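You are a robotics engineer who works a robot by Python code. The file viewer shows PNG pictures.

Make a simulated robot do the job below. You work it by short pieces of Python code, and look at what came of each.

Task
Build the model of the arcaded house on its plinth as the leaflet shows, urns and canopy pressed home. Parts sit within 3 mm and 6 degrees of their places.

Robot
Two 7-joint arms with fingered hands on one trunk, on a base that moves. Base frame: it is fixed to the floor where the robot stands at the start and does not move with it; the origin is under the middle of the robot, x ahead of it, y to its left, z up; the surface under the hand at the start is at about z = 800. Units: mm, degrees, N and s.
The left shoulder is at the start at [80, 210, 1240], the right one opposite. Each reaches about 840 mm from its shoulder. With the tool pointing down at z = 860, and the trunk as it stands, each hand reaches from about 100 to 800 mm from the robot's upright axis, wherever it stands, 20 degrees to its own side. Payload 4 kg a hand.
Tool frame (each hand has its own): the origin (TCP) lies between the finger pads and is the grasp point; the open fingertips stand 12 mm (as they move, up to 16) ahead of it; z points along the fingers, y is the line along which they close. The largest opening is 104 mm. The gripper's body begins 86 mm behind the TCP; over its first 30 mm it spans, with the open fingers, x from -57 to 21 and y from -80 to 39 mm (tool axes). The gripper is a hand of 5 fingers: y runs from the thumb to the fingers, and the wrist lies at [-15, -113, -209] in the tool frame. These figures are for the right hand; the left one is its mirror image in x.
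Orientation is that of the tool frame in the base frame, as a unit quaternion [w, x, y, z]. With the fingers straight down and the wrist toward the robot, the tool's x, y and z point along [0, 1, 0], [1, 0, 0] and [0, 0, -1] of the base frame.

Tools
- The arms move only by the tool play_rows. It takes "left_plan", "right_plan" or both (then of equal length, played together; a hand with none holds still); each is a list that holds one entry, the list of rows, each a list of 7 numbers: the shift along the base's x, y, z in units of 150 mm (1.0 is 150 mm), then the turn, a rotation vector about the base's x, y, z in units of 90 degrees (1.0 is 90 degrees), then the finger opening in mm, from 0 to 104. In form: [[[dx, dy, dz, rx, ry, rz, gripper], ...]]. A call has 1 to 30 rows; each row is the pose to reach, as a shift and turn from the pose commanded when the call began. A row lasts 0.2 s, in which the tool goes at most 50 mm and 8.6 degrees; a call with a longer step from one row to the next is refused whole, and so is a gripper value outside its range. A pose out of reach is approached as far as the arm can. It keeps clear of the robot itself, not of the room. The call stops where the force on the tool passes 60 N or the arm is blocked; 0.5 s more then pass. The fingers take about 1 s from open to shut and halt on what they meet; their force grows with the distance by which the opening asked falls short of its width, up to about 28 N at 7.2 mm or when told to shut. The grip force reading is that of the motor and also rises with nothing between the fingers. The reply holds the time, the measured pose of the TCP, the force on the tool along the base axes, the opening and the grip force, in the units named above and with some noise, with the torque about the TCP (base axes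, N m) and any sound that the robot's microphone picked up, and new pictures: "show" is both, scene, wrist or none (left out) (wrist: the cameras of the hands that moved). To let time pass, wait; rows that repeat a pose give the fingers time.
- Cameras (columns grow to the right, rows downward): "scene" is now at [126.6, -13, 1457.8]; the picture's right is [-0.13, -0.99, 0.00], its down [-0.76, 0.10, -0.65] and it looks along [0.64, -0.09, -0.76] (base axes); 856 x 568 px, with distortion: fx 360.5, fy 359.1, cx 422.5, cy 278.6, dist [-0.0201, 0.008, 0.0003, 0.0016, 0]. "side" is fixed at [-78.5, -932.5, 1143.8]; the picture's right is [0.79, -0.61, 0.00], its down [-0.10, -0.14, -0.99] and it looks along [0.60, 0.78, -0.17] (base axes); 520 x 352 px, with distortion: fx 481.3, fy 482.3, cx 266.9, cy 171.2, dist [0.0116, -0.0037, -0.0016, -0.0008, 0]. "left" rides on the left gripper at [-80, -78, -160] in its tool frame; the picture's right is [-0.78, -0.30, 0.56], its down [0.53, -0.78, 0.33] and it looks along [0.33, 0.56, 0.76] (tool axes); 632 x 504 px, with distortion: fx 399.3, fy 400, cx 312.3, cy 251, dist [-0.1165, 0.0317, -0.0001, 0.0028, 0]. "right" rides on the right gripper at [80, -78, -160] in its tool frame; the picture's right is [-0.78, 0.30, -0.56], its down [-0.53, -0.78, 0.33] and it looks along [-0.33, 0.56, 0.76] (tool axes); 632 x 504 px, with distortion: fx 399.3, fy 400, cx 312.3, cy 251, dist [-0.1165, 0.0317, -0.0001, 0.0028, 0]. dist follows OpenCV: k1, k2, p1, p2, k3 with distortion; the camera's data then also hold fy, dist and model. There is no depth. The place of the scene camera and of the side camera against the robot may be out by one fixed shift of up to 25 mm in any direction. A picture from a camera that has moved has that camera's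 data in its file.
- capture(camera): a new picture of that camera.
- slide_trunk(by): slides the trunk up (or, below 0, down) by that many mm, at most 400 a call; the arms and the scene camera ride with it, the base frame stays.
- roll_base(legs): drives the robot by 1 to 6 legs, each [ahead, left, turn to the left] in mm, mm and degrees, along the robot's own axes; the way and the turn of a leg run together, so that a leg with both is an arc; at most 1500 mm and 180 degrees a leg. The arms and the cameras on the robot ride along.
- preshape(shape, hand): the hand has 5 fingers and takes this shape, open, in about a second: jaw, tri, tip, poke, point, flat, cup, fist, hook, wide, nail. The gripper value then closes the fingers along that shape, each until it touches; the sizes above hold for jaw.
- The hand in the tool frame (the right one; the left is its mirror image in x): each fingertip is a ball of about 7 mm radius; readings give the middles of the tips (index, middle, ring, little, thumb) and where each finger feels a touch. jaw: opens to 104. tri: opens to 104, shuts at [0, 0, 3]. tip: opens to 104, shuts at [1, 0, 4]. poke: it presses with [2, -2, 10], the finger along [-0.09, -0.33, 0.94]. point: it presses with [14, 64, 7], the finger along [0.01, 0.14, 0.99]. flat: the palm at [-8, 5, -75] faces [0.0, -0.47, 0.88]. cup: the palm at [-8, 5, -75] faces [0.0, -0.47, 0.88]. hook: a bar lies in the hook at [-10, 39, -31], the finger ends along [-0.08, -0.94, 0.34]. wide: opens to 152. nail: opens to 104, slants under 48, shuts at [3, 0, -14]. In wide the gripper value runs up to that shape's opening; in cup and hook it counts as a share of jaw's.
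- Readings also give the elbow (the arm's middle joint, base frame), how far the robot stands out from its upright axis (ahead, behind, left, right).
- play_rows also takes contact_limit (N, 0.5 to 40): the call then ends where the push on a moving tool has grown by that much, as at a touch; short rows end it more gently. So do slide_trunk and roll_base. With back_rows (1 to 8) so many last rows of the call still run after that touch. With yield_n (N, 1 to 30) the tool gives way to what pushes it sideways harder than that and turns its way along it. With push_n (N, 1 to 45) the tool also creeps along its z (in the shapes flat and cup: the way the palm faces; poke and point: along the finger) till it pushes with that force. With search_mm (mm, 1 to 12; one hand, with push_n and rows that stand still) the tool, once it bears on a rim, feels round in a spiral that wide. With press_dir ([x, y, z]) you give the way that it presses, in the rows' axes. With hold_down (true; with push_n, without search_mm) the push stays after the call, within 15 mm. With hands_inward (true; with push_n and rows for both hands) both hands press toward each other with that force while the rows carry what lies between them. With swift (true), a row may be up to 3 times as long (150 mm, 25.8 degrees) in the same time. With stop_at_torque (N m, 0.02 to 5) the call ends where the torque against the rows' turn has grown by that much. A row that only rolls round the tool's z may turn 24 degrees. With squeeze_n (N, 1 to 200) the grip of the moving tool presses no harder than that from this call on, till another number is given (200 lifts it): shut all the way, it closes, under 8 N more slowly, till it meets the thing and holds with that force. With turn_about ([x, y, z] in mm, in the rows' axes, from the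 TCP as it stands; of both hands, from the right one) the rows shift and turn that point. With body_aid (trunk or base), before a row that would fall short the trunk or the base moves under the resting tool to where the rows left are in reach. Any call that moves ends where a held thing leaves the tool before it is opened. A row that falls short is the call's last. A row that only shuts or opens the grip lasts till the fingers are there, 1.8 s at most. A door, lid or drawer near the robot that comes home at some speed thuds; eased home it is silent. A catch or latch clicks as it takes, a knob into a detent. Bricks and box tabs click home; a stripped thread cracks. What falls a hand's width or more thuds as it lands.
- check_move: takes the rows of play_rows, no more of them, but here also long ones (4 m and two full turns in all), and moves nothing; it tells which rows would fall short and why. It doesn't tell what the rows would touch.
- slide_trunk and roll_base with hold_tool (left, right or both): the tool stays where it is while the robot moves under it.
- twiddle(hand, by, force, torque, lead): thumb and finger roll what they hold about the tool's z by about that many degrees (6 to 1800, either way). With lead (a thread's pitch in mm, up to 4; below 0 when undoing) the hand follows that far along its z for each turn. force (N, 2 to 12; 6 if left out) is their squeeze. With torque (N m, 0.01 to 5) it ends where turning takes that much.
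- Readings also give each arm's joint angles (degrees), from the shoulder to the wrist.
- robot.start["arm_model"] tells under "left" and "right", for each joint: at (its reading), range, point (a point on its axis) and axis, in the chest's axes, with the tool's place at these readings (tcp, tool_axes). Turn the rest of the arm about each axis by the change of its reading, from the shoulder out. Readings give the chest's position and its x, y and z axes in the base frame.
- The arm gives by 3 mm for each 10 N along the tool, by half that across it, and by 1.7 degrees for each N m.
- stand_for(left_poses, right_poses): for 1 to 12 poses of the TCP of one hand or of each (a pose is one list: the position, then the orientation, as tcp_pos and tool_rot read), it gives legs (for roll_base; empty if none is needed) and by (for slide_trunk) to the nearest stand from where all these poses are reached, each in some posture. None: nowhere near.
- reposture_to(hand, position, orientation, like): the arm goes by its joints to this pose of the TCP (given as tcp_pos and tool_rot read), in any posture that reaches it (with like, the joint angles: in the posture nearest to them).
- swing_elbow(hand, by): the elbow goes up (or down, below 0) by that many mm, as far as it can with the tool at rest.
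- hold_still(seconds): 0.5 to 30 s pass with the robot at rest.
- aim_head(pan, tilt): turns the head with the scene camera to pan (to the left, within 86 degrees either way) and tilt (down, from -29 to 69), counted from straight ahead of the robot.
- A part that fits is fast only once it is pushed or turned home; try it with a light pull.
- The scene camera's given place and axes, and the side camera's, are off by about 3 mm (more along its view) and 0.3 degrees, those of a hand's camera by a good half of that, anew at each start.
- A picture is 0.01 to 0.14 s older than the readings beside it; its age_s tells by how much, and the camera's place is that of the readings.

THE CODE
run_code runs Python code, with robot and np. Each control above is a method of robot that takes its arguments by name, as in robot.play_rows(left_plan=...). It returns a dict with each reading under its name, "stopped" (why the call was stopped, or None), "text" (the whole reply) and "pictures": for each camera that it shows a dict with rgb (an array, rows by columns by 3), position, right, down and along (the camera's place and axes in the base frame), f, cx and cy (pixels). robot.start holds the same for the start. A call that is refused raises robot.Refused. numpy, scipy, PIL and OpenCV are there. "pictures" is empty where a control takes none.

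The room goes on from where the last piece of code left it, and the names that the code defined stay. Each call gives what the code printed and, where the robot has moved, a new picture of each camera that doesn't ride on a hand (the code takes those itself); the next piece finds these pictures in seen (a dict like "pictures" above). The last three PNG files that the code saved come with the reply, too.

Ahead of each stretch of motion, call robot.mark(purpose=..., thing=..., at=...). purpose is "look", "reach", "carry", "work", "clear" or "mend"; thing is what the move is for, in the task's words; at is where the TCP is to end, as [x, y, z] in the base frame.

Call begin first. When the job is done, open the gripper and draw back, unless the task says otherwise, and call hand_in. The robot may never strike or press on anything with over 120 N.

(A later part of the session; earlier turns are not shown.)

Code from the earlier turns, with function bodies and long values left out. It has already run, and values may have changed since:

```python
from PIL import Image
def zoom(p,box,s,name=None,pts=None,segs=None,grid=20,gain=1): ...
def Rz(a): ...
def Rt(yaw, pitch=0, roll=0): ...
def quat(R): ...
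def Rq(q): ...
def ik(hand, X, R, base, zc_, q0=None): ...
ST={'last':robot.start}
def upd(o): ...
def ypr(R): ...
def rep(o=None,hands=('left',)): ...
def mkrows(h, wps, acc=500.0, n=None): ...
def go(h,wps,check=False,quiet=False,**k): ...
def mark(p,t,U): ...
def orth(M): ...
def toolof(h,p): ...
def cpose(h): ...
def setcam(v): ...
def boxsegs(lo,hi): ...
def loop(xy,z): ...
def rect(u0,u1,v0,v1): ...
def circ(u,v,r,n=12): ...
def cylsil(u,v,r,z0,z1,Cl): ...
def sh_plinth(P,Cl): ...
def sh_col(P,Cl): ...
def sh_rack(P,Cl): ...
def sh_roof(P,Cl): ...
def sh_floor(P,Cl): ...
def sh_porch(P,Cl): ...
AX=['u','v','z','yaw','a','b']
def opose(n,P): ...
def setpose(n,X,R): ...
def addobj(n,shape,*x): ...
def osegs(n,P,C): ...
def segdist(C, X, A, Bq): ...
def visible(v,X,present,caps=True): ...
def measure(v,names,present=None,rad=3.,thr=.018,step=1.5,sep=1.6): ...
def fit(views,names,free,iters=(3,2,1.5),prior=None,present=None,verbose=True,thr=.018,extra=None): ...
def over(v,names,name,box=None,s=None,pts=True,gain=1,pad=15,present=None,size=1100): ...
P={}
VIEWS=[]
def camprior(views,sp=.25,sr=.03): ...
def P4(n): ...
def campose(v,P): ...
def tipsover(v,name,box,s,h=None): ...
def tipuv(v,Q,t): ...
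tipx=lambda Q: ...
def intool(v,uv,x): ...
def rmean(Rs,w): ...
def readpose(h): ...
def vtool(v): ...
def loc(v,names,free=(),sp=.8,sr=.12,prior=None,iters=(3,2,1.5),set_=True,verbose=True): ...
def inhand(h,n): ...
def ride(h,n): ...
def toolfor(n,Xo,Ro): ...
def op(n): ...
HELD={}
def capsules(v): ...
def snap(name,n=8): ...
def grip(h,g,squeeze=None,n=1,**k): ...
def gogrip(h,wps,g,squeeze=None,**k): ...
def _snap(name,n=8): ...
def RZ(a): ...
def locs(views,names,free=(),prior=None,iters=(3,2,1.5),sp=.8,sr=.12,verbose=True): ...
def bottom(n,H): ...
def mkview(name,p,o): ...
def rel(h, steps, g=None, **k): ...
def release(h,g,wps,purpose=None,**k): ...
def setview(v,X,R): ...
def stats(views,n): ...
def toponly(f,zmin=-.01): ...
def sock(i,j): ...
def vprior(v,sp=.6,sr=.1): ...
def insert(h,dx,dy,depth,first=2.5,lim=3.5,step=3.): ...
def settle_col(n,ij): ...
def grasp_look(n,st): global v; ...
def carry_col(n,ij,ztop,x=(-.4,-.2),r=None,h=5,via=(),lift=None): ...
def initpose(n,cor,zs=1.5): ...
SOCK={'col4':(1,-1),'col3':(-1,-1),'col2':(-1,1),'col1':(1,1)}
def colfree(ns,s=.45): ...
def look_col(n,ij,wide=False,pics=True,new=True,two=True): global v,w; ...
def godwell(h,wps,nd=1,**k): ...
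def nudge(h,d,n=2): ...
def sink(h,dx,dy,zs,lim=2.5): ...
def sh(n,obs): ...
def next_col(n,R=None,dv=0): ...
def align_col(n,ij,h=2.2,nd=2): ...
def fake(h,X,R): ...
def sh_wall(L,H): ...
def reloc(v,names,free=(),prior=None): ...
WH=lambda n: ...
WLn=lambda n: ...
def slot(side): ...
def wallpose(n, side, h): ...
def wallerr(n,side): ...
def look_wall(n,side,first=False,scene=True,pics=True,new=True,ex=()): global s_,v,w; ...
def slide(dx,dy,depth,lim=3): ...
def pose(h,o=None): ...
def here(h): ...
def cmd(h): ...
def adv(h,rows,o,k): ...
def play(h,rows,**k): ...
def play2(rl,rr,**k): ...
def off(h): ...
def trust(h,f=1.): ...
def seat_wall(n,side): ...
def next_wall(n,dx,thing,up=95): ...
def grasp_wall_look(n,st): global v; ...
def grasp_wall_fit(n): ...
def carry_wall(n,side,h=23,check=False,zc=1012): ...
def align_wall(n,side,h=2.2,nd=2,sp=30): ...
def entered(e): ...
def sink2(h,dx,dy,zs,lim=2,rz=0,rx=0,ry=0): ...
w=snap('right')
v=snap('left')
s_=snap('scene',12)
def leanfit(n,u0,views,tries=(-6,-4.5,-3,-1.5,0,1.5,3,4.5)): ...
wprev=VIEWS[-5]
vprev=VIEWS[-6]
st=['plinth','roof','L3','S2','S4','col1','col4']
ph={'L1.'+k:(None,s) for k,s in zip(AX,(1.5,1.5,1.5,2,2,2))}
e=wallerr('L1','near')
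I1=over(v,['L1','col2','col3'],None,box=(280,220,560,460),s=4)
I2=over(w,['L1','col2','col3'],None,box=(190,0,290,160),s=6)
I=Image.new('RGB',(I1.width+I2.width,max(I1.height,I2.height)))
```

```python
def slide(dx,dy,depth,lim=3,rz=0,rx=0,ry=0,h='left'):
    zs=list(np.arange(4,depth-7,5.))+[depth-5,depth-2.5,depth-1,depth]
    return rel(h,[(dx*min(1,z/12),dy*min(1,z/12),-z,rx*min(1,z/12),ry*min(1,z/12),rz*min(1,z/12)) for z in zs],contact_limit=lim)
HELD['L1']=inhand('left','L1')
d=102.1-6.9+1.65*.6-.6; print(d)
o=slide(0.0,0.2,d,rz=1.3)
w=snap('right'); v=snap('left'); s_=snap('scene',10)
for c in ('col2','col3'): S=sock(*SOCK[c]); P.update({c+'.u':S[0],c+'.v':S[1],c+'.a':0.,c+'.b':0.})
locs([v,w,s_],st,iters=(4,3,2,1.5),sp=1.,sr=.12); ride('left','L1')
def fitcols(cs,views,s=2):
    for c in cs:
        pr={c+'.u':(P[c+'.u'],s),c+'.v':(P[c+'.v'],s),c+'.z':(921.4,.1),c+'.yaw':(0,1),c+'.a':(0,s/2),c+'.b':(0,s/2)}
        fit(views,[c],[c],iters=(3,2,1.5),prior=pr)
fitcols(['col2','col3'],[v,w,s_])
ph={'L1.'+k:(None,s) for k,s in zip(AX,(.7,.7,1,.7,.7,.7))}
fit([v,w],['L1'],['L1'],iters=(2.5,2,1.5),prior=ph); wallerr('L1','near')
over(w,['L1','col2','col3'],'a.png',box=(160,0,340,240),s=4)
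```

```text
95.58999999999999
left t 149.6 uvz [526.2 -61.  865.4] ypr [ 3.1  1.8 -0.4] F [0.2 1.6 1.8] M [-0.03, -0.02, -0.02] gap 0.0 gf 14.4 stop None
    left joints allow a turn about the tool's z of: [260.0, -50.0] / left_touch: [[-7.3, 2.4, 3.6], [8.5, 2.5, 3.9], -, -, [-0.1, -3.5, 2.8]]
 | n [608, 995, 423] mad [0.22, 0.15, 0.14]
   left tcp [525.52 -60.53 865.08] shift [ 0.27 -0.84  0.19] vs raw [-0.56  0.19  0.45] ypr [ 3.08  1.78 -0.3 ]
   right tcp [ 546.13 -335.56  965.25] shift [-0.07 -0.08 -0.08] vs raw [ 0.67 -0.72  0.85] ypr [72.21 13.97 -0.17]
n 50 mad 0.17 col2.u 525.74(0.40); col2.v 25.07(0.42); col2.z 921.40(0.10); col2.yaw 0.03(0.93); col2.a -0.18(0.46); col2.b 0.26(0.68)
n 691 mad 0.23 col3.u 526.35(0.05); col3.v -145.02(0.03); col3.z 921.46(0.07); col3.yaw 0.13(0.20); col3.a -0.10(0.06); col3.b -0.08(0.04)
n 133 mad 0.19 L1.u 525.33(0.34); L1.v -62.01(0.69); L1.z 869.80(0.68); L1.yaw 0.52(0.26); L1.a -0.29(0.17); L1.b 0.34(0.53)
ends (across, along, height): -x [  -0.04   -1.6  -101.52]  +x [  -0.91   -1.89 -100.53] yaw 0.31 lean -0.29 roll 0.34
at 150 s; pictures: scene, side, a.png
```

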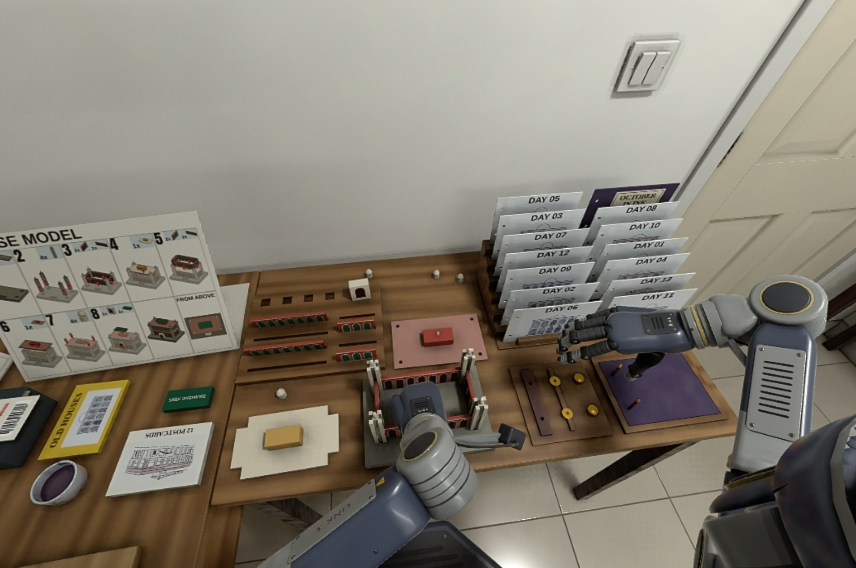

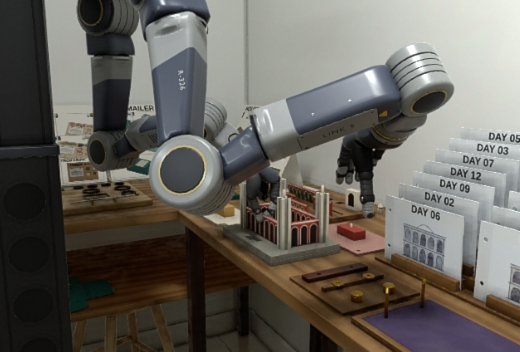

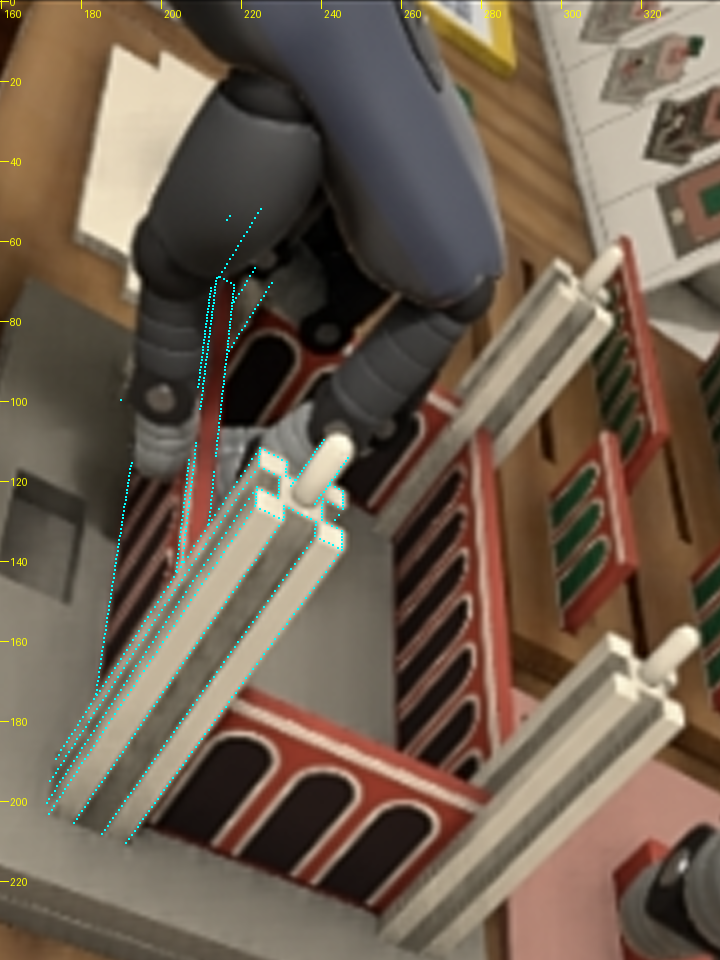

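```python
seat_wall('L1','near')
X0,R0=cmd('left'); c=op('floor'); G=np.array([c[0]+.3,c[1]-.3,c[2]+17.5]); Rg=Rt(c[3])
mark('clear','wall',X0+[0,0,95]); play('left',[[0,0,0,0,0,0,20]])
mark('reach','floor plate',G)
rows=mkrows('left',[([X0[0],X0[1],950],R0,20,110,3),([X0[0],X0[1],995],R0,30,160,30),([G[0],G[1],965],Rg,50,215,50),(G+[0,0,26],Rg,50,140,2),(G,Rg,50,45)]); last=rows[-1].copy(); last[6]=0
print(len(rows)); o=play('left',np.vstack([rows,last]),squeeze_n=20); rep(o); print(o['left_fingertips'],ST['dev'])
v=snap('left'); s_=snap('scene',10); reloc(v,['plinth','rack','col1','col2','S4','L1']); off('left')
c0=op('floor')
fit([v,s_],['floor'],['floor'],iters=(3,2,1.5),prior={'floor.z':(c0[2],.15),'floor.a':(0,.1),'floor.b':(0,.1)}); stats([v,s_],'floor')
HELD['floor']=inhand('left','floor'); print(HELD['floor'])
over(v,['floor','plinth','col1','col2'],'a.png',box=(0,0,632,504),s=2)
```

```text
20
left t 157.0 uvz [547.4 195.6 823.1] ypr [ 2.3  0.2 -0.1] F [-0.8  0.7  0.4] M [-0.04, 0.0, -0.01] gap 23.0 gf 19.6 stop None
    left joints allow a turn about the tool's z of: [110.0, -100.0] / left_touch: [[-8.9, 12.4, 3.9], [9.1, 13.2, 3.6], -, -, [0.2, -17.5, 3.7]]
[[-8.9, 17.7, 4.2], [8.8, 17.7, 4.0], [24.6, -6.6, -57.5], [35.1, -8.8, -64.1], [0.5, -22.8, 4.0]] [ 1.14 -1.38  0.48]
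 | n [152] mad [0.37]
   left tcp [546.79 196.02 823.47] shift [ 0.09 -0.01 -0.06] vs raw [-0.82  0.49  0.55] ypr [ 2.18  0.45 -0.01]
actual-cmd [ 0.32 -0.89  1.03] [ 0.01 -0.45  0.15]
n 446 mad 0.30 floor.u 545.25(0.06); floor.v 197.77(0.04); floor.z 805.04(0.10); floor.yaw 0.85(0.05); floor.a 0.02(0.08); floor.b -0.10(0.07)
    left 388 mad 0.45
    scene 58 mad 0.12
(array([ 1.8 , -1.62, 18.42]), array([[-0.02,  1.  ,  0.  ],
       [ 1.  ,  0.02,  0.01],
       [ 0.01,  0.  , -1.  ]]))
at 157 s; pictures: scene, side, a.png
```

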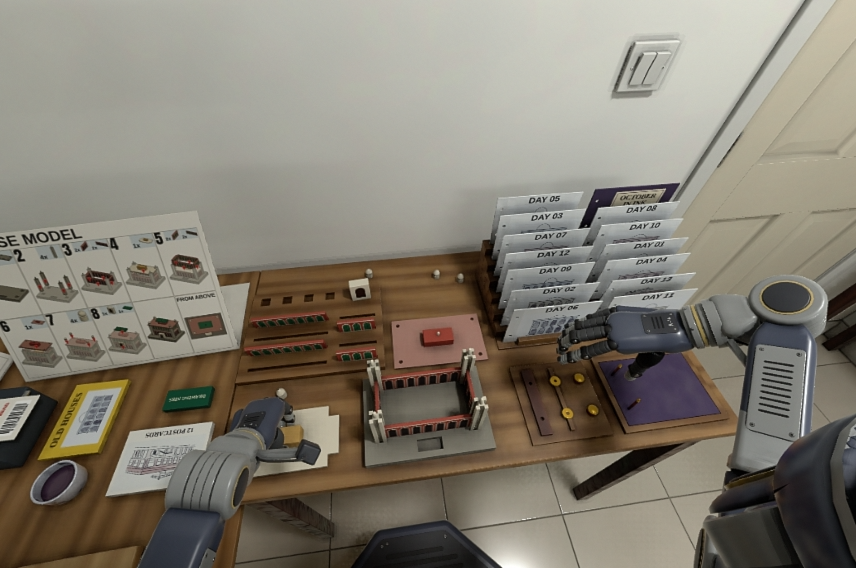

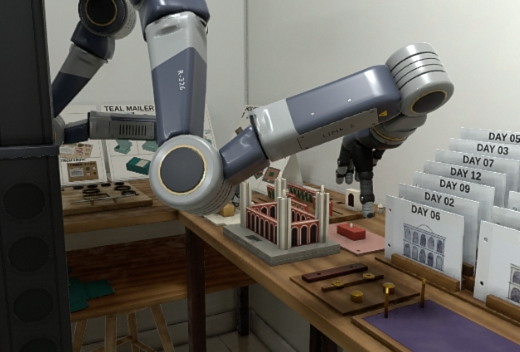

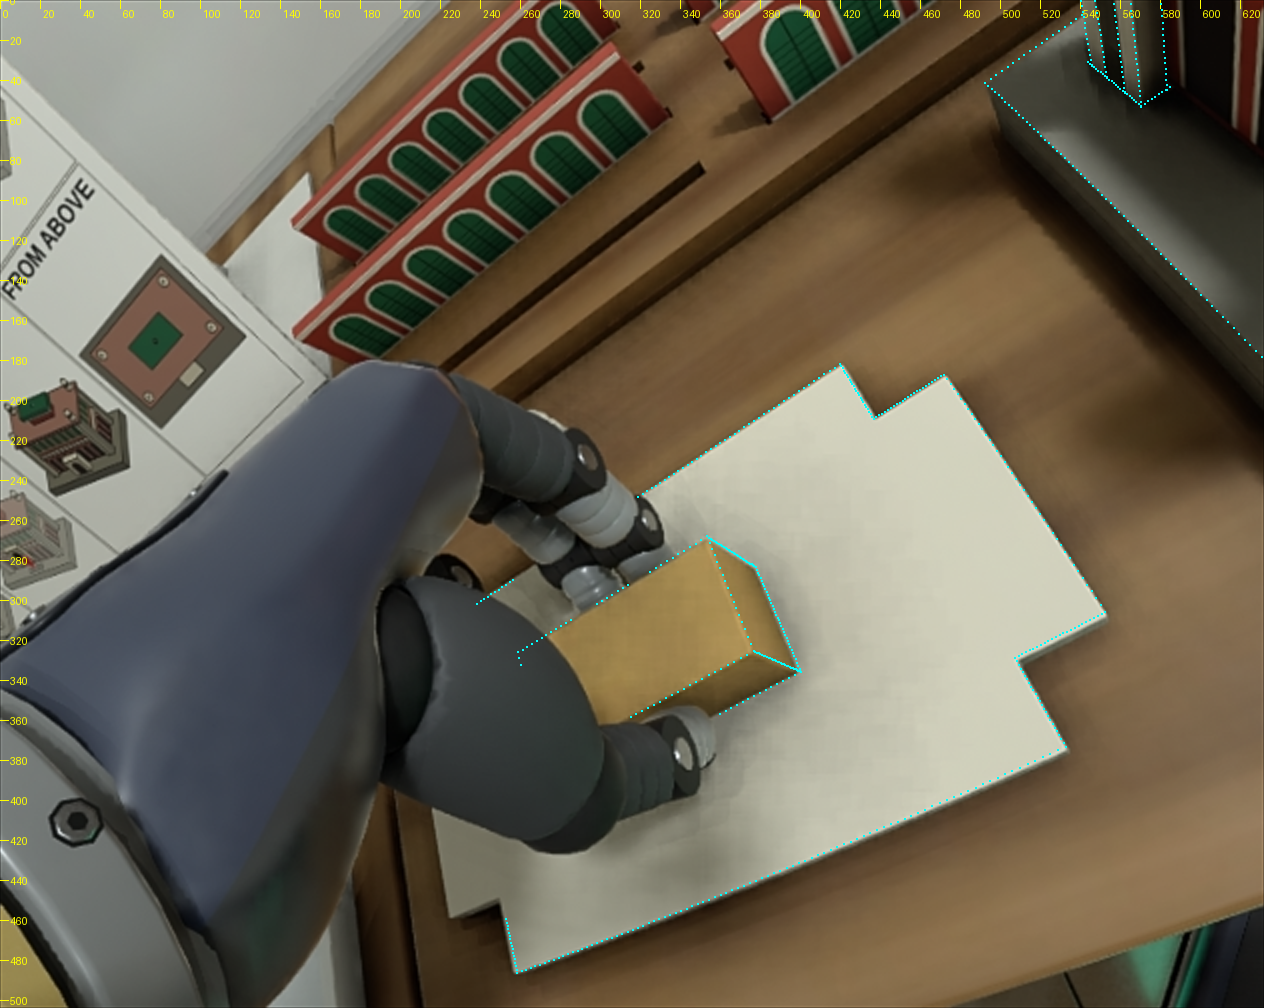

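```python
def house():
    C=np.array([op(c)[:3] for c in ('col1','col2','col3','col4')]); c=C.mean(0)
    N=np.array([[45,85],[-45,85],[-45,-85],[45,-85.]]); D=C[:,:2]-c[:2]
    yw=np.degrees(np.sum(N[:,0]*D[:,1]-N[:,1]*D[:,0])/np.sum(N**2)); return c,yw
def plateerr(n,t):
    X,R=opose(n,P); N=np.array([[45,85],[-45,85],[-45,-85],[45,-85.]]); E=[]
    for c,q in zip(('col1','col2','col3','col4'),N): E.append(X+R@[q[0],q[1],-t]-op(c)[:3])
    E=np.array(E); hc,yw=house(); print('corner errs',E.round(2).tolist(),'mean',E.mean(0),'yaw %.2f a %.2f b %.2f'%(P[n+'.yaw']-yw,P[n+'.a'],P[n+'.b'])); return E,P[n+'.yaw']-yw
hc,yw=house(); print(hc,yw)
X0,R0=cmd('left'); Xt,Rt_=toolfor('floor',hc+[0,0,5+6],Rz(yw)); print(Xt,ypr(Rt_))
mark('carry','floor plate',[Xt[0],Xt[1],892])
wp=[(X0+[0,0,12],R0,0,40,4),([X0[0],X0[1],1005],R0,0,170,45),([Xt[0],Xt[1],Xt[2]+42],Rt_,0,190,18),(Xt,Rt_,0,45)]
o=godwell('left',wp,nd=2); ride('left','floor')
def look_plate(n,t,first=False,st=('plinth',),new=True,cols=('col1','col2','col3','col4'),free=()):
    global v,w,s_
    if new: v=snap('left'); w=snap('right'); s_=snap('scene',10)
    vv=[v,w,s_]; st=list(st)+list(cols)
    locs(vv,st,iters=(5,4,3,2,1.5) if first else (3,2,1.5),sp=1.,sr=.12,verbose=False); ride('left',n)
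    ph={n+'.'+k:(None,s) for k,s in zip(AX,(2,2,1.5,3,3,3) if first else (1,1,.7,1,1,1))}
    fit(vv,[n],[n],iters=(6,4,3,2.5,2,1.5) if first else (3,2,1.5),verbose=False,prior=ph)
    pr={k:(P[k],s*2) for k,(m,s) in ph.items()}; fr=[]
    for c in cols:
        fr+=[c+'.u',c+'.v',c+'.a',c+'.b']; pr.update({c+'.u':(P[c+'.u'],.7),c+'.v':(P[c+'.v'],.7),c+'.a':(P[c+'.a'],.4),c+'.b':(P[c+'.b'],.4)})
    for k in free: pr[k]=(P[k],.3)
    locs(vv,st+[n],free=[n]+fr+list(free),prior=pr,iters=(2,1.5,1.2),sp=1.,sr=.12); stats(vv,n)
    HELD[n]=inhand('left',n); print('inhand',HELD[n][0])
    I1=over(v,[n]+list(cols),None,box=(190,120,632,504),s=2.4); I2=over(w,[n]+list(cols),None,box=(190,0,370,230),s=4)
    I=Image.new('RGB',(I1.width+I2.width,max(I1.height,I2.height))); I.paste(I1,(0,0)); I.paste(I2,(I1.width,0)); I.save('a.png')
    return plateerr(n,t)
E,dy=look_plate('floor',5,first=True,st=('plinth','roof','S2','L1'),free=('fl_u','fl_v','fl_nu','fl_nv')); off('left')
```

```text
[571.02 -59.8  921.46] 0.25592278201832425
[572.54 -61.59 950.89] [1.58 0.47 0.09]
left t 161.1 uvz [573.1 -62.2 948.7] ypr [ 1.3  0.6 -0.4] F [ 0.5  0.2 -0.5] M [-0.0, 0.01, 0.03] gap 20.3 gf 20.1 stop None
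    left joints allow a turn about the tool's z of: [250.0, -160.0] / left_mean force: [-0.01, 0.01, -1.28] / left_touch: [[-10.1, 12.1, 4.1], [7.3, 12.7, 2.7], -, -, [-0.7, -16.7, 3.6]]
floor.u 572.27(0.13); floor.v -61.00(0.16); floor.z 931.77(0.15); floor.yaw 1.20(0.06); floor.a -0.37(0.12); floor.b 0.63(0.08); col1.u 615.53(0.58); col1.v 25.41(0.68); col1.a 0.00(0.40); col1.b 0.00(0.40); col2.u 525.52(0.12); col2.v 25.82(0.20); col2.a -0.27(0.21); col2.b 0.24(0.38); col3.u 526.32(0.11); col3.v -145.08(0.12); col3.a -0.05(0.08); col3.b -0.04(0.09); col4.u 616.57(0.16); col4.v -144.49(0.14); col4.a 0.02(0.23); col4.b 0.07(0.31); fl_u 54.05(0.08); fl_v 94.30(0.10); fl_nu 34.20(0.07); fl_nv 74.39(0.09) | n [1072, 1430, 59] mad [0.19, 0.15, 0.11]
   left tcp [573.56 -62.4  949.87] shift [-0.06  0.02  0.19] vs raw [-0.15 -0.36  1.44] ypr [ 1.54  0.75 -0.31]
   right tcp [ 546.08 -335.6   964.91] shift [ 0.04  0.   -0.16] vs raw [ 0.54 -0.58  0.52] ypr [72.19 14.01 -0.17]
    left 349 mad 0.19
    right 286 mad 0.14
    scene 0 
inhand [ 1.53 -1.49 18.07]
corner errs [[-0.02, -0.44, 6.59], [0.01, -2.73, 6.02], [2.78, -1.78, 4.1], [2.5, -0.49, 4.56]] mean [ 1.32 -1.36  5.32] yaw 0.94 a -0.37 b 0.63
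actual-cmd [ 1.03 -0.8  -1.01] [-0.39 -0.29 -0.05]
at 161 s; pictures: scene, side, a.png
```

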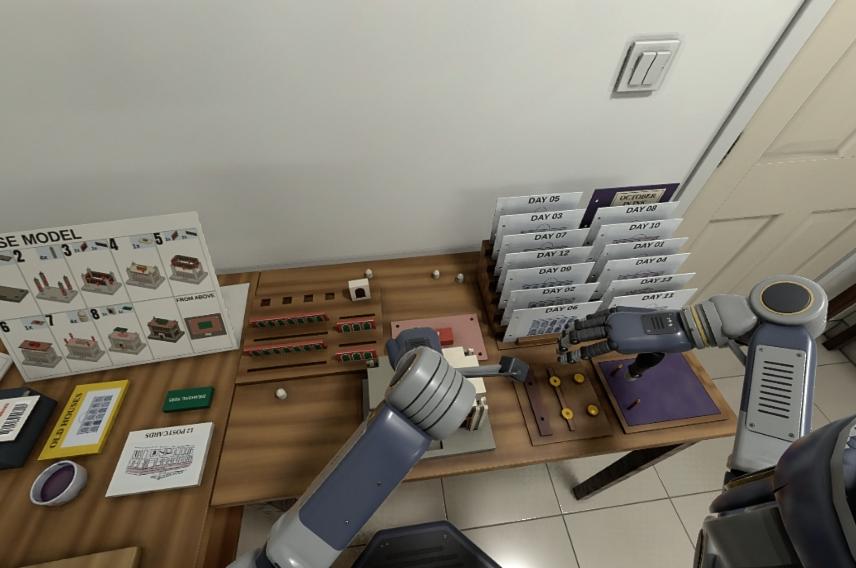

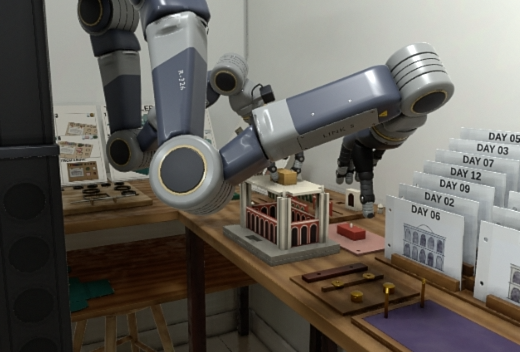

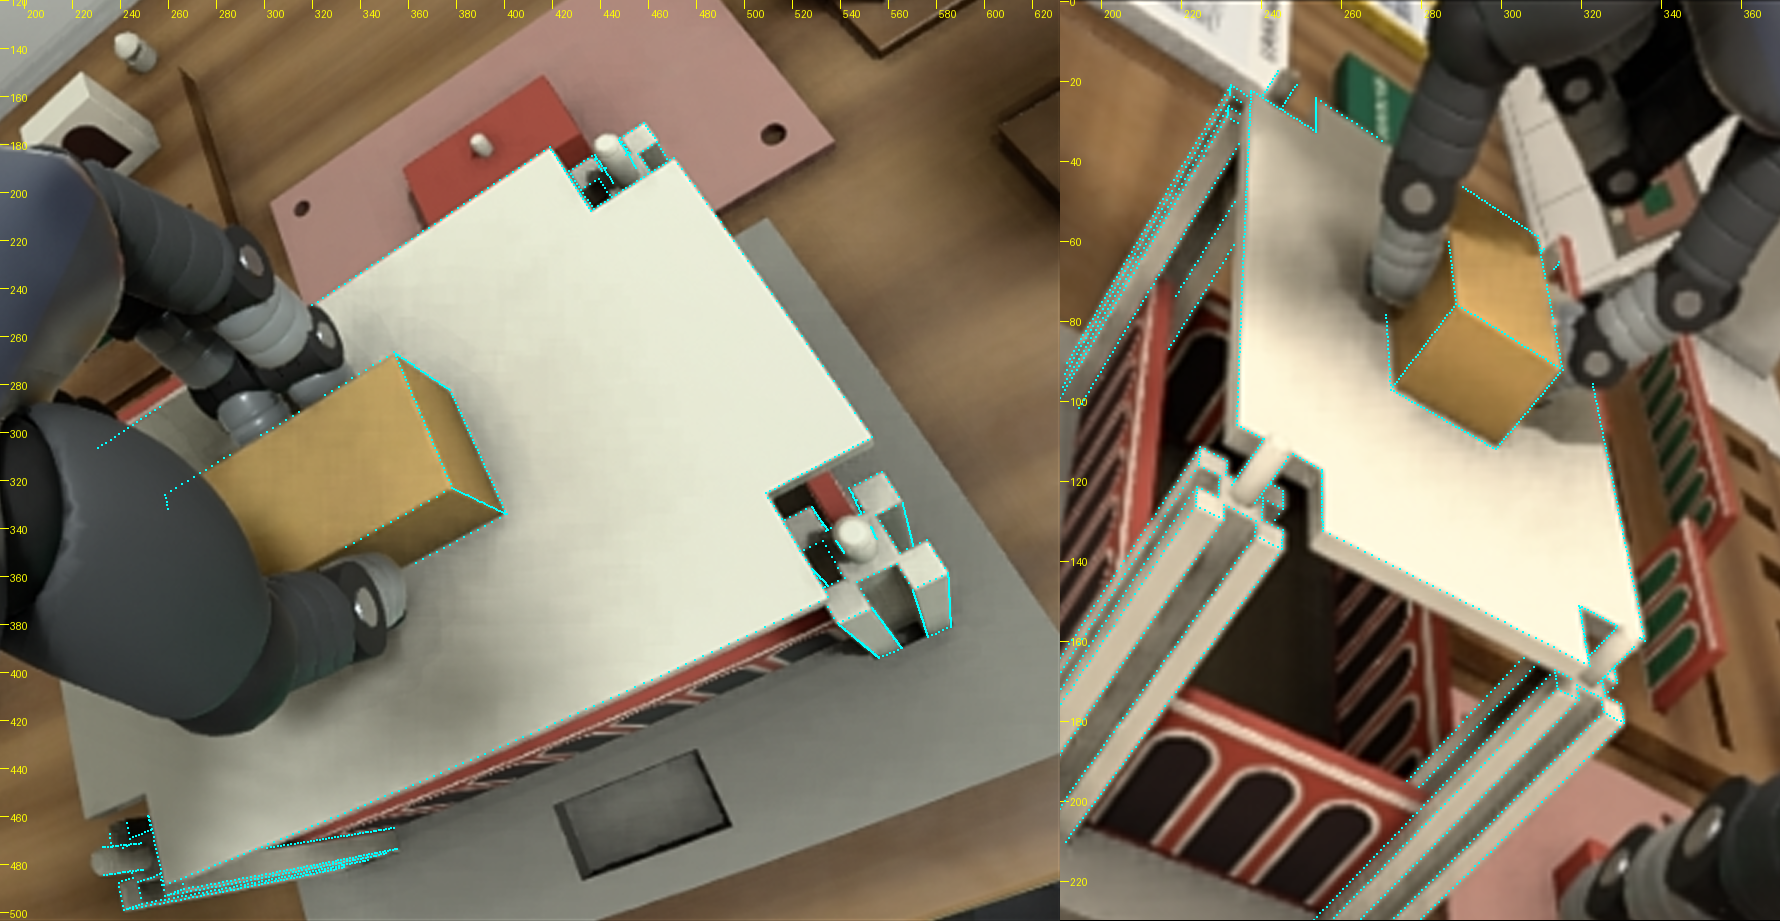

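```python
P['col2.v']=25.2
hc,yw=house(); trust('left')
Xt,Rt_=toolfor('floor',hc+[0,0,5+2.5],Rz(yw)); print(Xt,ypr(Rt_))
o=godwell('left',[(Xt,Rt_,0,20)],nd=3); ride('left','floor')
E,dy=look_plate('floor',5,st=('plinth','roof','S2','L1')); off('left')
```

```text
[572.37 -60.96 947.06] [ 0.64  0.38 -0.93]
left t 162.2 uvz [573.8 -60.8 945.3] ypr [ 1.1  0.5 -0.7] F [-0.1  0.2 -1.6] M [0.0, 0.03, 0.02] gap 20.3 gf 20.2 stop None
    left joints allow a turn about the tool's z of: [250.0, -160.0] / left_mean force: [0.26, -0.12, -0.98] / left_touch: [[-8.8, 12.7, 4.2], [8.5, 12.8, 3.5], -, -, [-1.7, -16.5, 3.5]]
floor.u 571.73(0.10); floor.v -59.74(0.12); floor.z 928.89(0.13); floor.yaw 0.74(0.05); floor.a -0.17(0.10); floor.b 0.23(0.08); col1.u 615.57(0.45); col1.v 25.40(0.66); col1.a 0.01(0.40); col1.b 0.00(0.40); col2.u 525.53(0.11); col2.v 25.76(0.18); col2.a -0.30(0.22); col2.b 0.25(0.38); col3.u 526.31(0.10); col3.v -144.98(0.12); col3.a -0.02(0.08); col3.b -0.11(0.09); col4.u 616.55(0.14); col4.v -144.43(0.13); col4.a -0.05(0.23); col4.b 0.15(0.31) | n [1121, 1428, 64] mad [0.19, 0.15, 0.09]
   left tcp [573.05 -60.97 946.97] shift [0.   0.09 0.05] vs raw [-0.38 -0.5   1.02] ypr [ 1.09  0.58 -0.77]
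   right tcp [ 546.   -335.62  964.81] shift [-0.04  0.04 -0.08] vs raw [ 0.46 -0.61  0.51] ypr [72.18 14.03 -0.17]
    left 346 mad 0.21
    right 281 mad 0.17
    scene 0 
inhand [ 1.49 -1.48 18.05]
corner errs [[0.07, 0.46, 2.96], [0.13, -1.07, 2.7], [1.54, -0.31, 1.96], [1.29, 0.3, 2.1]] mean [ 0.76 -0.16  2.43] yaw 0.49 a -0.17 b 0.23
actual-cmd [ 0.68 -0.01 -0.1 ] [ 0.17 -0.2   0.45]
at 162 s; pictures: scene, side, a.png
```

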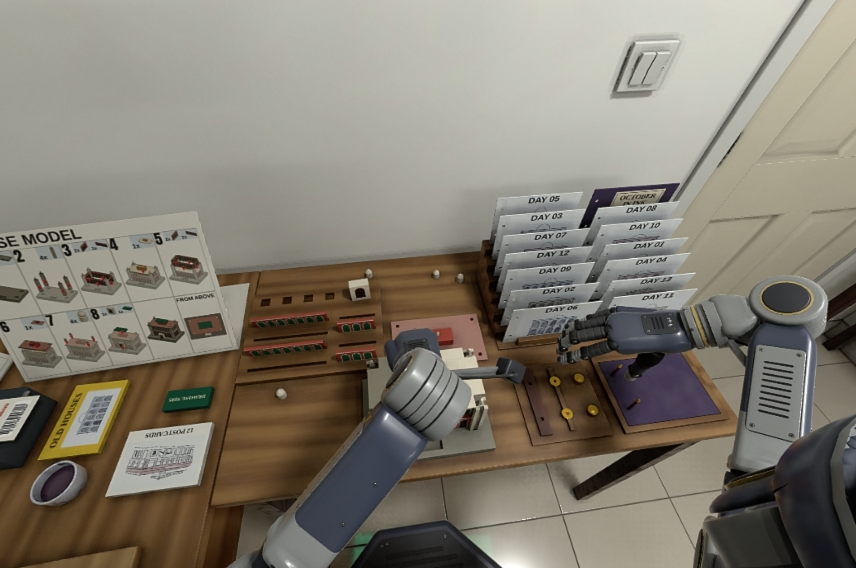

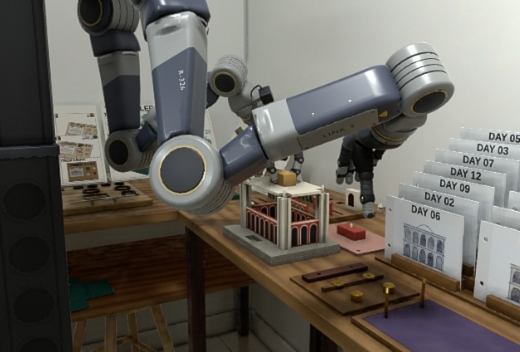

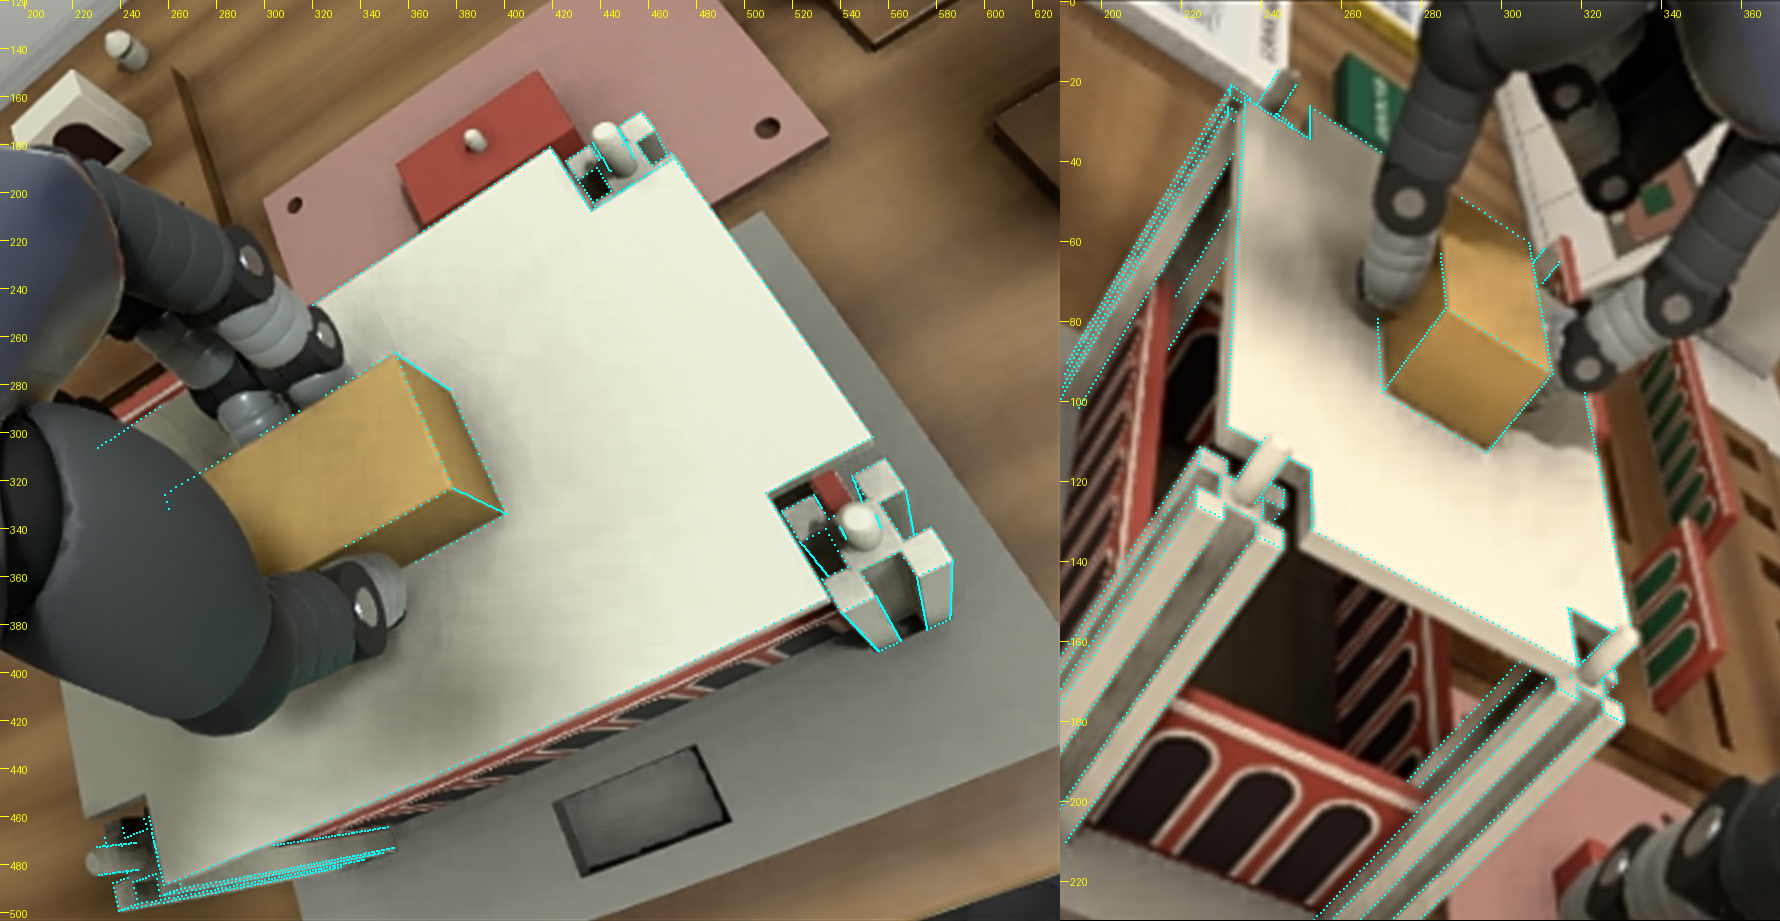

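```python
o=sink2('left',-.7,.05,[.2,.6,1.4,2.5,3.8,5.4,7.2,9],lim=2,rz=-.5,rx=-.15,ry=.1)
E,dy=look_plate('floor',5,st=('plinth','roof','S2','L1')); off('left')
```

```text
left t 164.1 uvz [573.1 -60.7 937.9] ypr [ 0.5  0.5 -0.7] F [ 0.6  0.7 -0.5] M [0.0, 0.0, -0.03] gap 20.0 gf 20.0 stop None
    left joints allow a turn about the tool's z of: [250.0, -160.0] / left_touch: [[-8.6, 12.8, 4.2], [9.3, 13.1, 3.7], -, -, [-1.0, -17.4, 3.5]]
floor.u 570.72(0.09); floor.v -59.92(0.12); floor.z 920.03(0.12); floor.yaw 0.17(0.05); floor.a 0.35(0.10); floor.b -0.88(0.07); col1.u 615.57(0.38); col1.v 25.32(0.65); col1.a 0.01(0.40); col1.b 0.00(0.40); col2.u 525.54(0.11); col2.v 25.83(0.15); col2.a -0.38(0.23); col2.b 0.36(0.36); col3.u 526.31(0.10); col3.v -144.91(0.12); col3.a 0.00(0.08); col3.b -0.14(0.08); col4.u 616.52(0.13); col4.v -144.57(0.13); col4.a -0.10(0.22); col4.b 0.27(0.30) | n [1244, 1399, 90] mad [0.18, 0.17, 0.09]
   left tcp [572.08 -61.3  938.38] shift [0.01 0.05 0.06] vs raw [-1.14 -0.25  0.77] ypr [ 0.59  0.5  -0.67]
   right tcp [ 545.87 -335.55  964.94] shift [-0.02 -0.04  0.01] vs raw [ 0.39 -0.52  0.55] ypr [72.16 14.01 -0.18]
    left 365 mad 0.18
    right 251 mad 0.16
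    scene 0 
inhand [ 1.6  -1.5  18.32]
corner errs [[-0.14, -0.19, -7.95], [-0.11, -0.97, -7.4], [-0.36, -0.22, -4.85], [-0.57, -0.29, -5.52]] mean [-0.29 -0.42 -6.43] yaw -0.04 a 0.35 b -0.88
actual-cmd [ 0.41 -0.39  0.32] [ 0.41 -0.22  0.45]
at 164 s; pictures: scene, side, a.png
```

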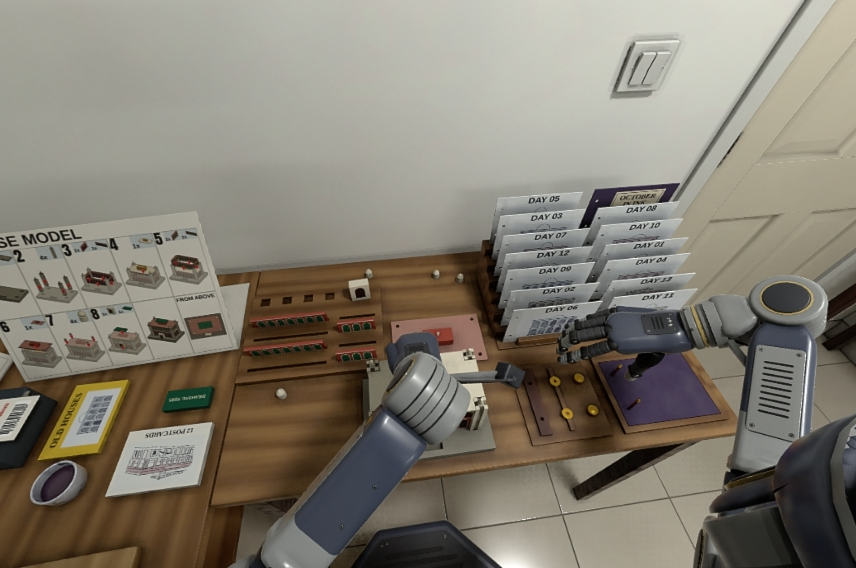

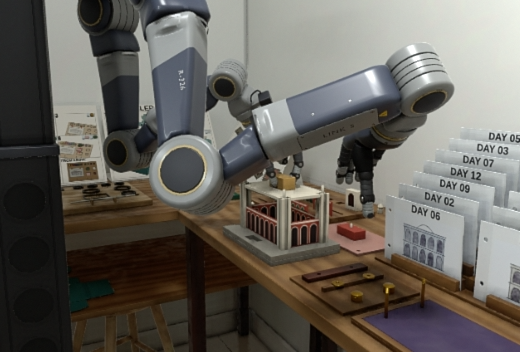

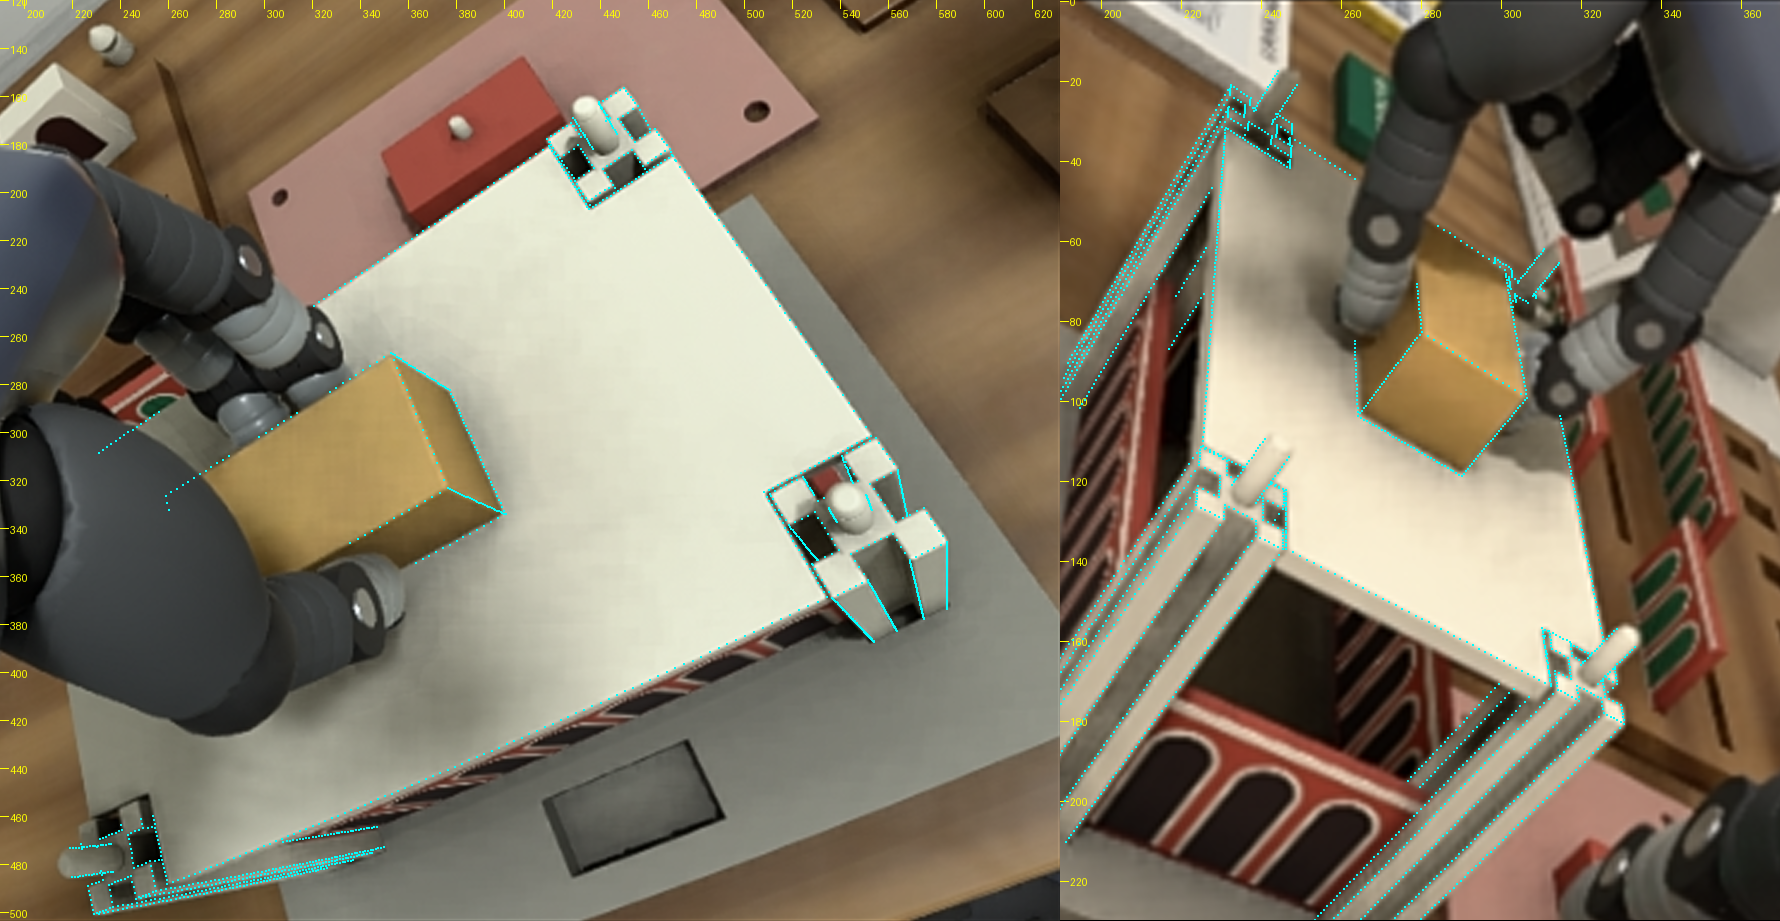

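```python
o=slide(0.2,0.15,46.4-.3,lim=2.5,rx=.9,ry=-.3)
E,dy=look_plate('floor',5,st=('plinth','roof','S2','L1')); off('left')
```

```text
left t 166.9 uvz [571.7 -60.9 891.9] ypr [ 0.6  0.6 -0. ] F [ 0.1 -0.4 -0.3] M [-0.02, -0.05, 0.0] gap 20.0 gf 20.0 stop None
    left joints allow a turn about the tool's z of: [250.0, -150.0] / left_touch: [[-8.6, 13.1, 3.3], [8.7, 13.3, 3.6], -, -, [-0.7, -16.8, 2.4]]
floor.u 570.44(0.09); floor.v -59.82(0.09); floor.z 874.83(0.12); floor.yaw 0.36(0.08); floor.a -0.13(0.12); floor.b 0.03(0.08); col1.u 615.63(0.28); col1.v 25.63(0.43); col1.a 0.08(0.35); col1.b 0.06(0.38); col2.u 525.39(0.12); col2.v 25.55(0.23); col2.a -0.14(0.15); col2.b 0.41(0.38); col3.u 526.12(0.09); col3.v -145.05(0.12); col3.a -0.03(0.07); col3.b -0.10(0.07); col4.u 616.21(0.12); col4.v -144.57(0.12); col4.a -0.03(0.13); col4.b -0.03(0.14) | n [1350, 1324, 216] mad [0.22, 0.17, 0.12]
   left tcp [571.86 -61.49 893.12] shift [-0.15 -0.08 -0.07] vs raw [ 0.05 -0.66  0.92] ypr [ 0.6   0.57 -0.05]
   right tcp [ 545.61 -335.43  965.07] shift [-0.17  0.16 -0.21] vs raw [ 0.18 -0.49  0.67] ypr [72.17 14.01 -0.22]
    left 295 mad 0.26
    right 230 mad 0.20
    scene 0 
inhand [ 1.7  -1.58 18.27]
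corner errs [[-0.71, -0.17, -51.43], [-0.47, -0.65, -51.63], [-0.14, -0.05, -51.77], [-0.24, 0.04, -51.69]] mean [ -0.39  -0.21 -51.63] yaw 0.14 a -0.13 b 0.03
actual-cmd [-0.01 -0.74  1.15] [0.13 0.01 0.46]
at 167 s; pictures: scene, side, a.png
```

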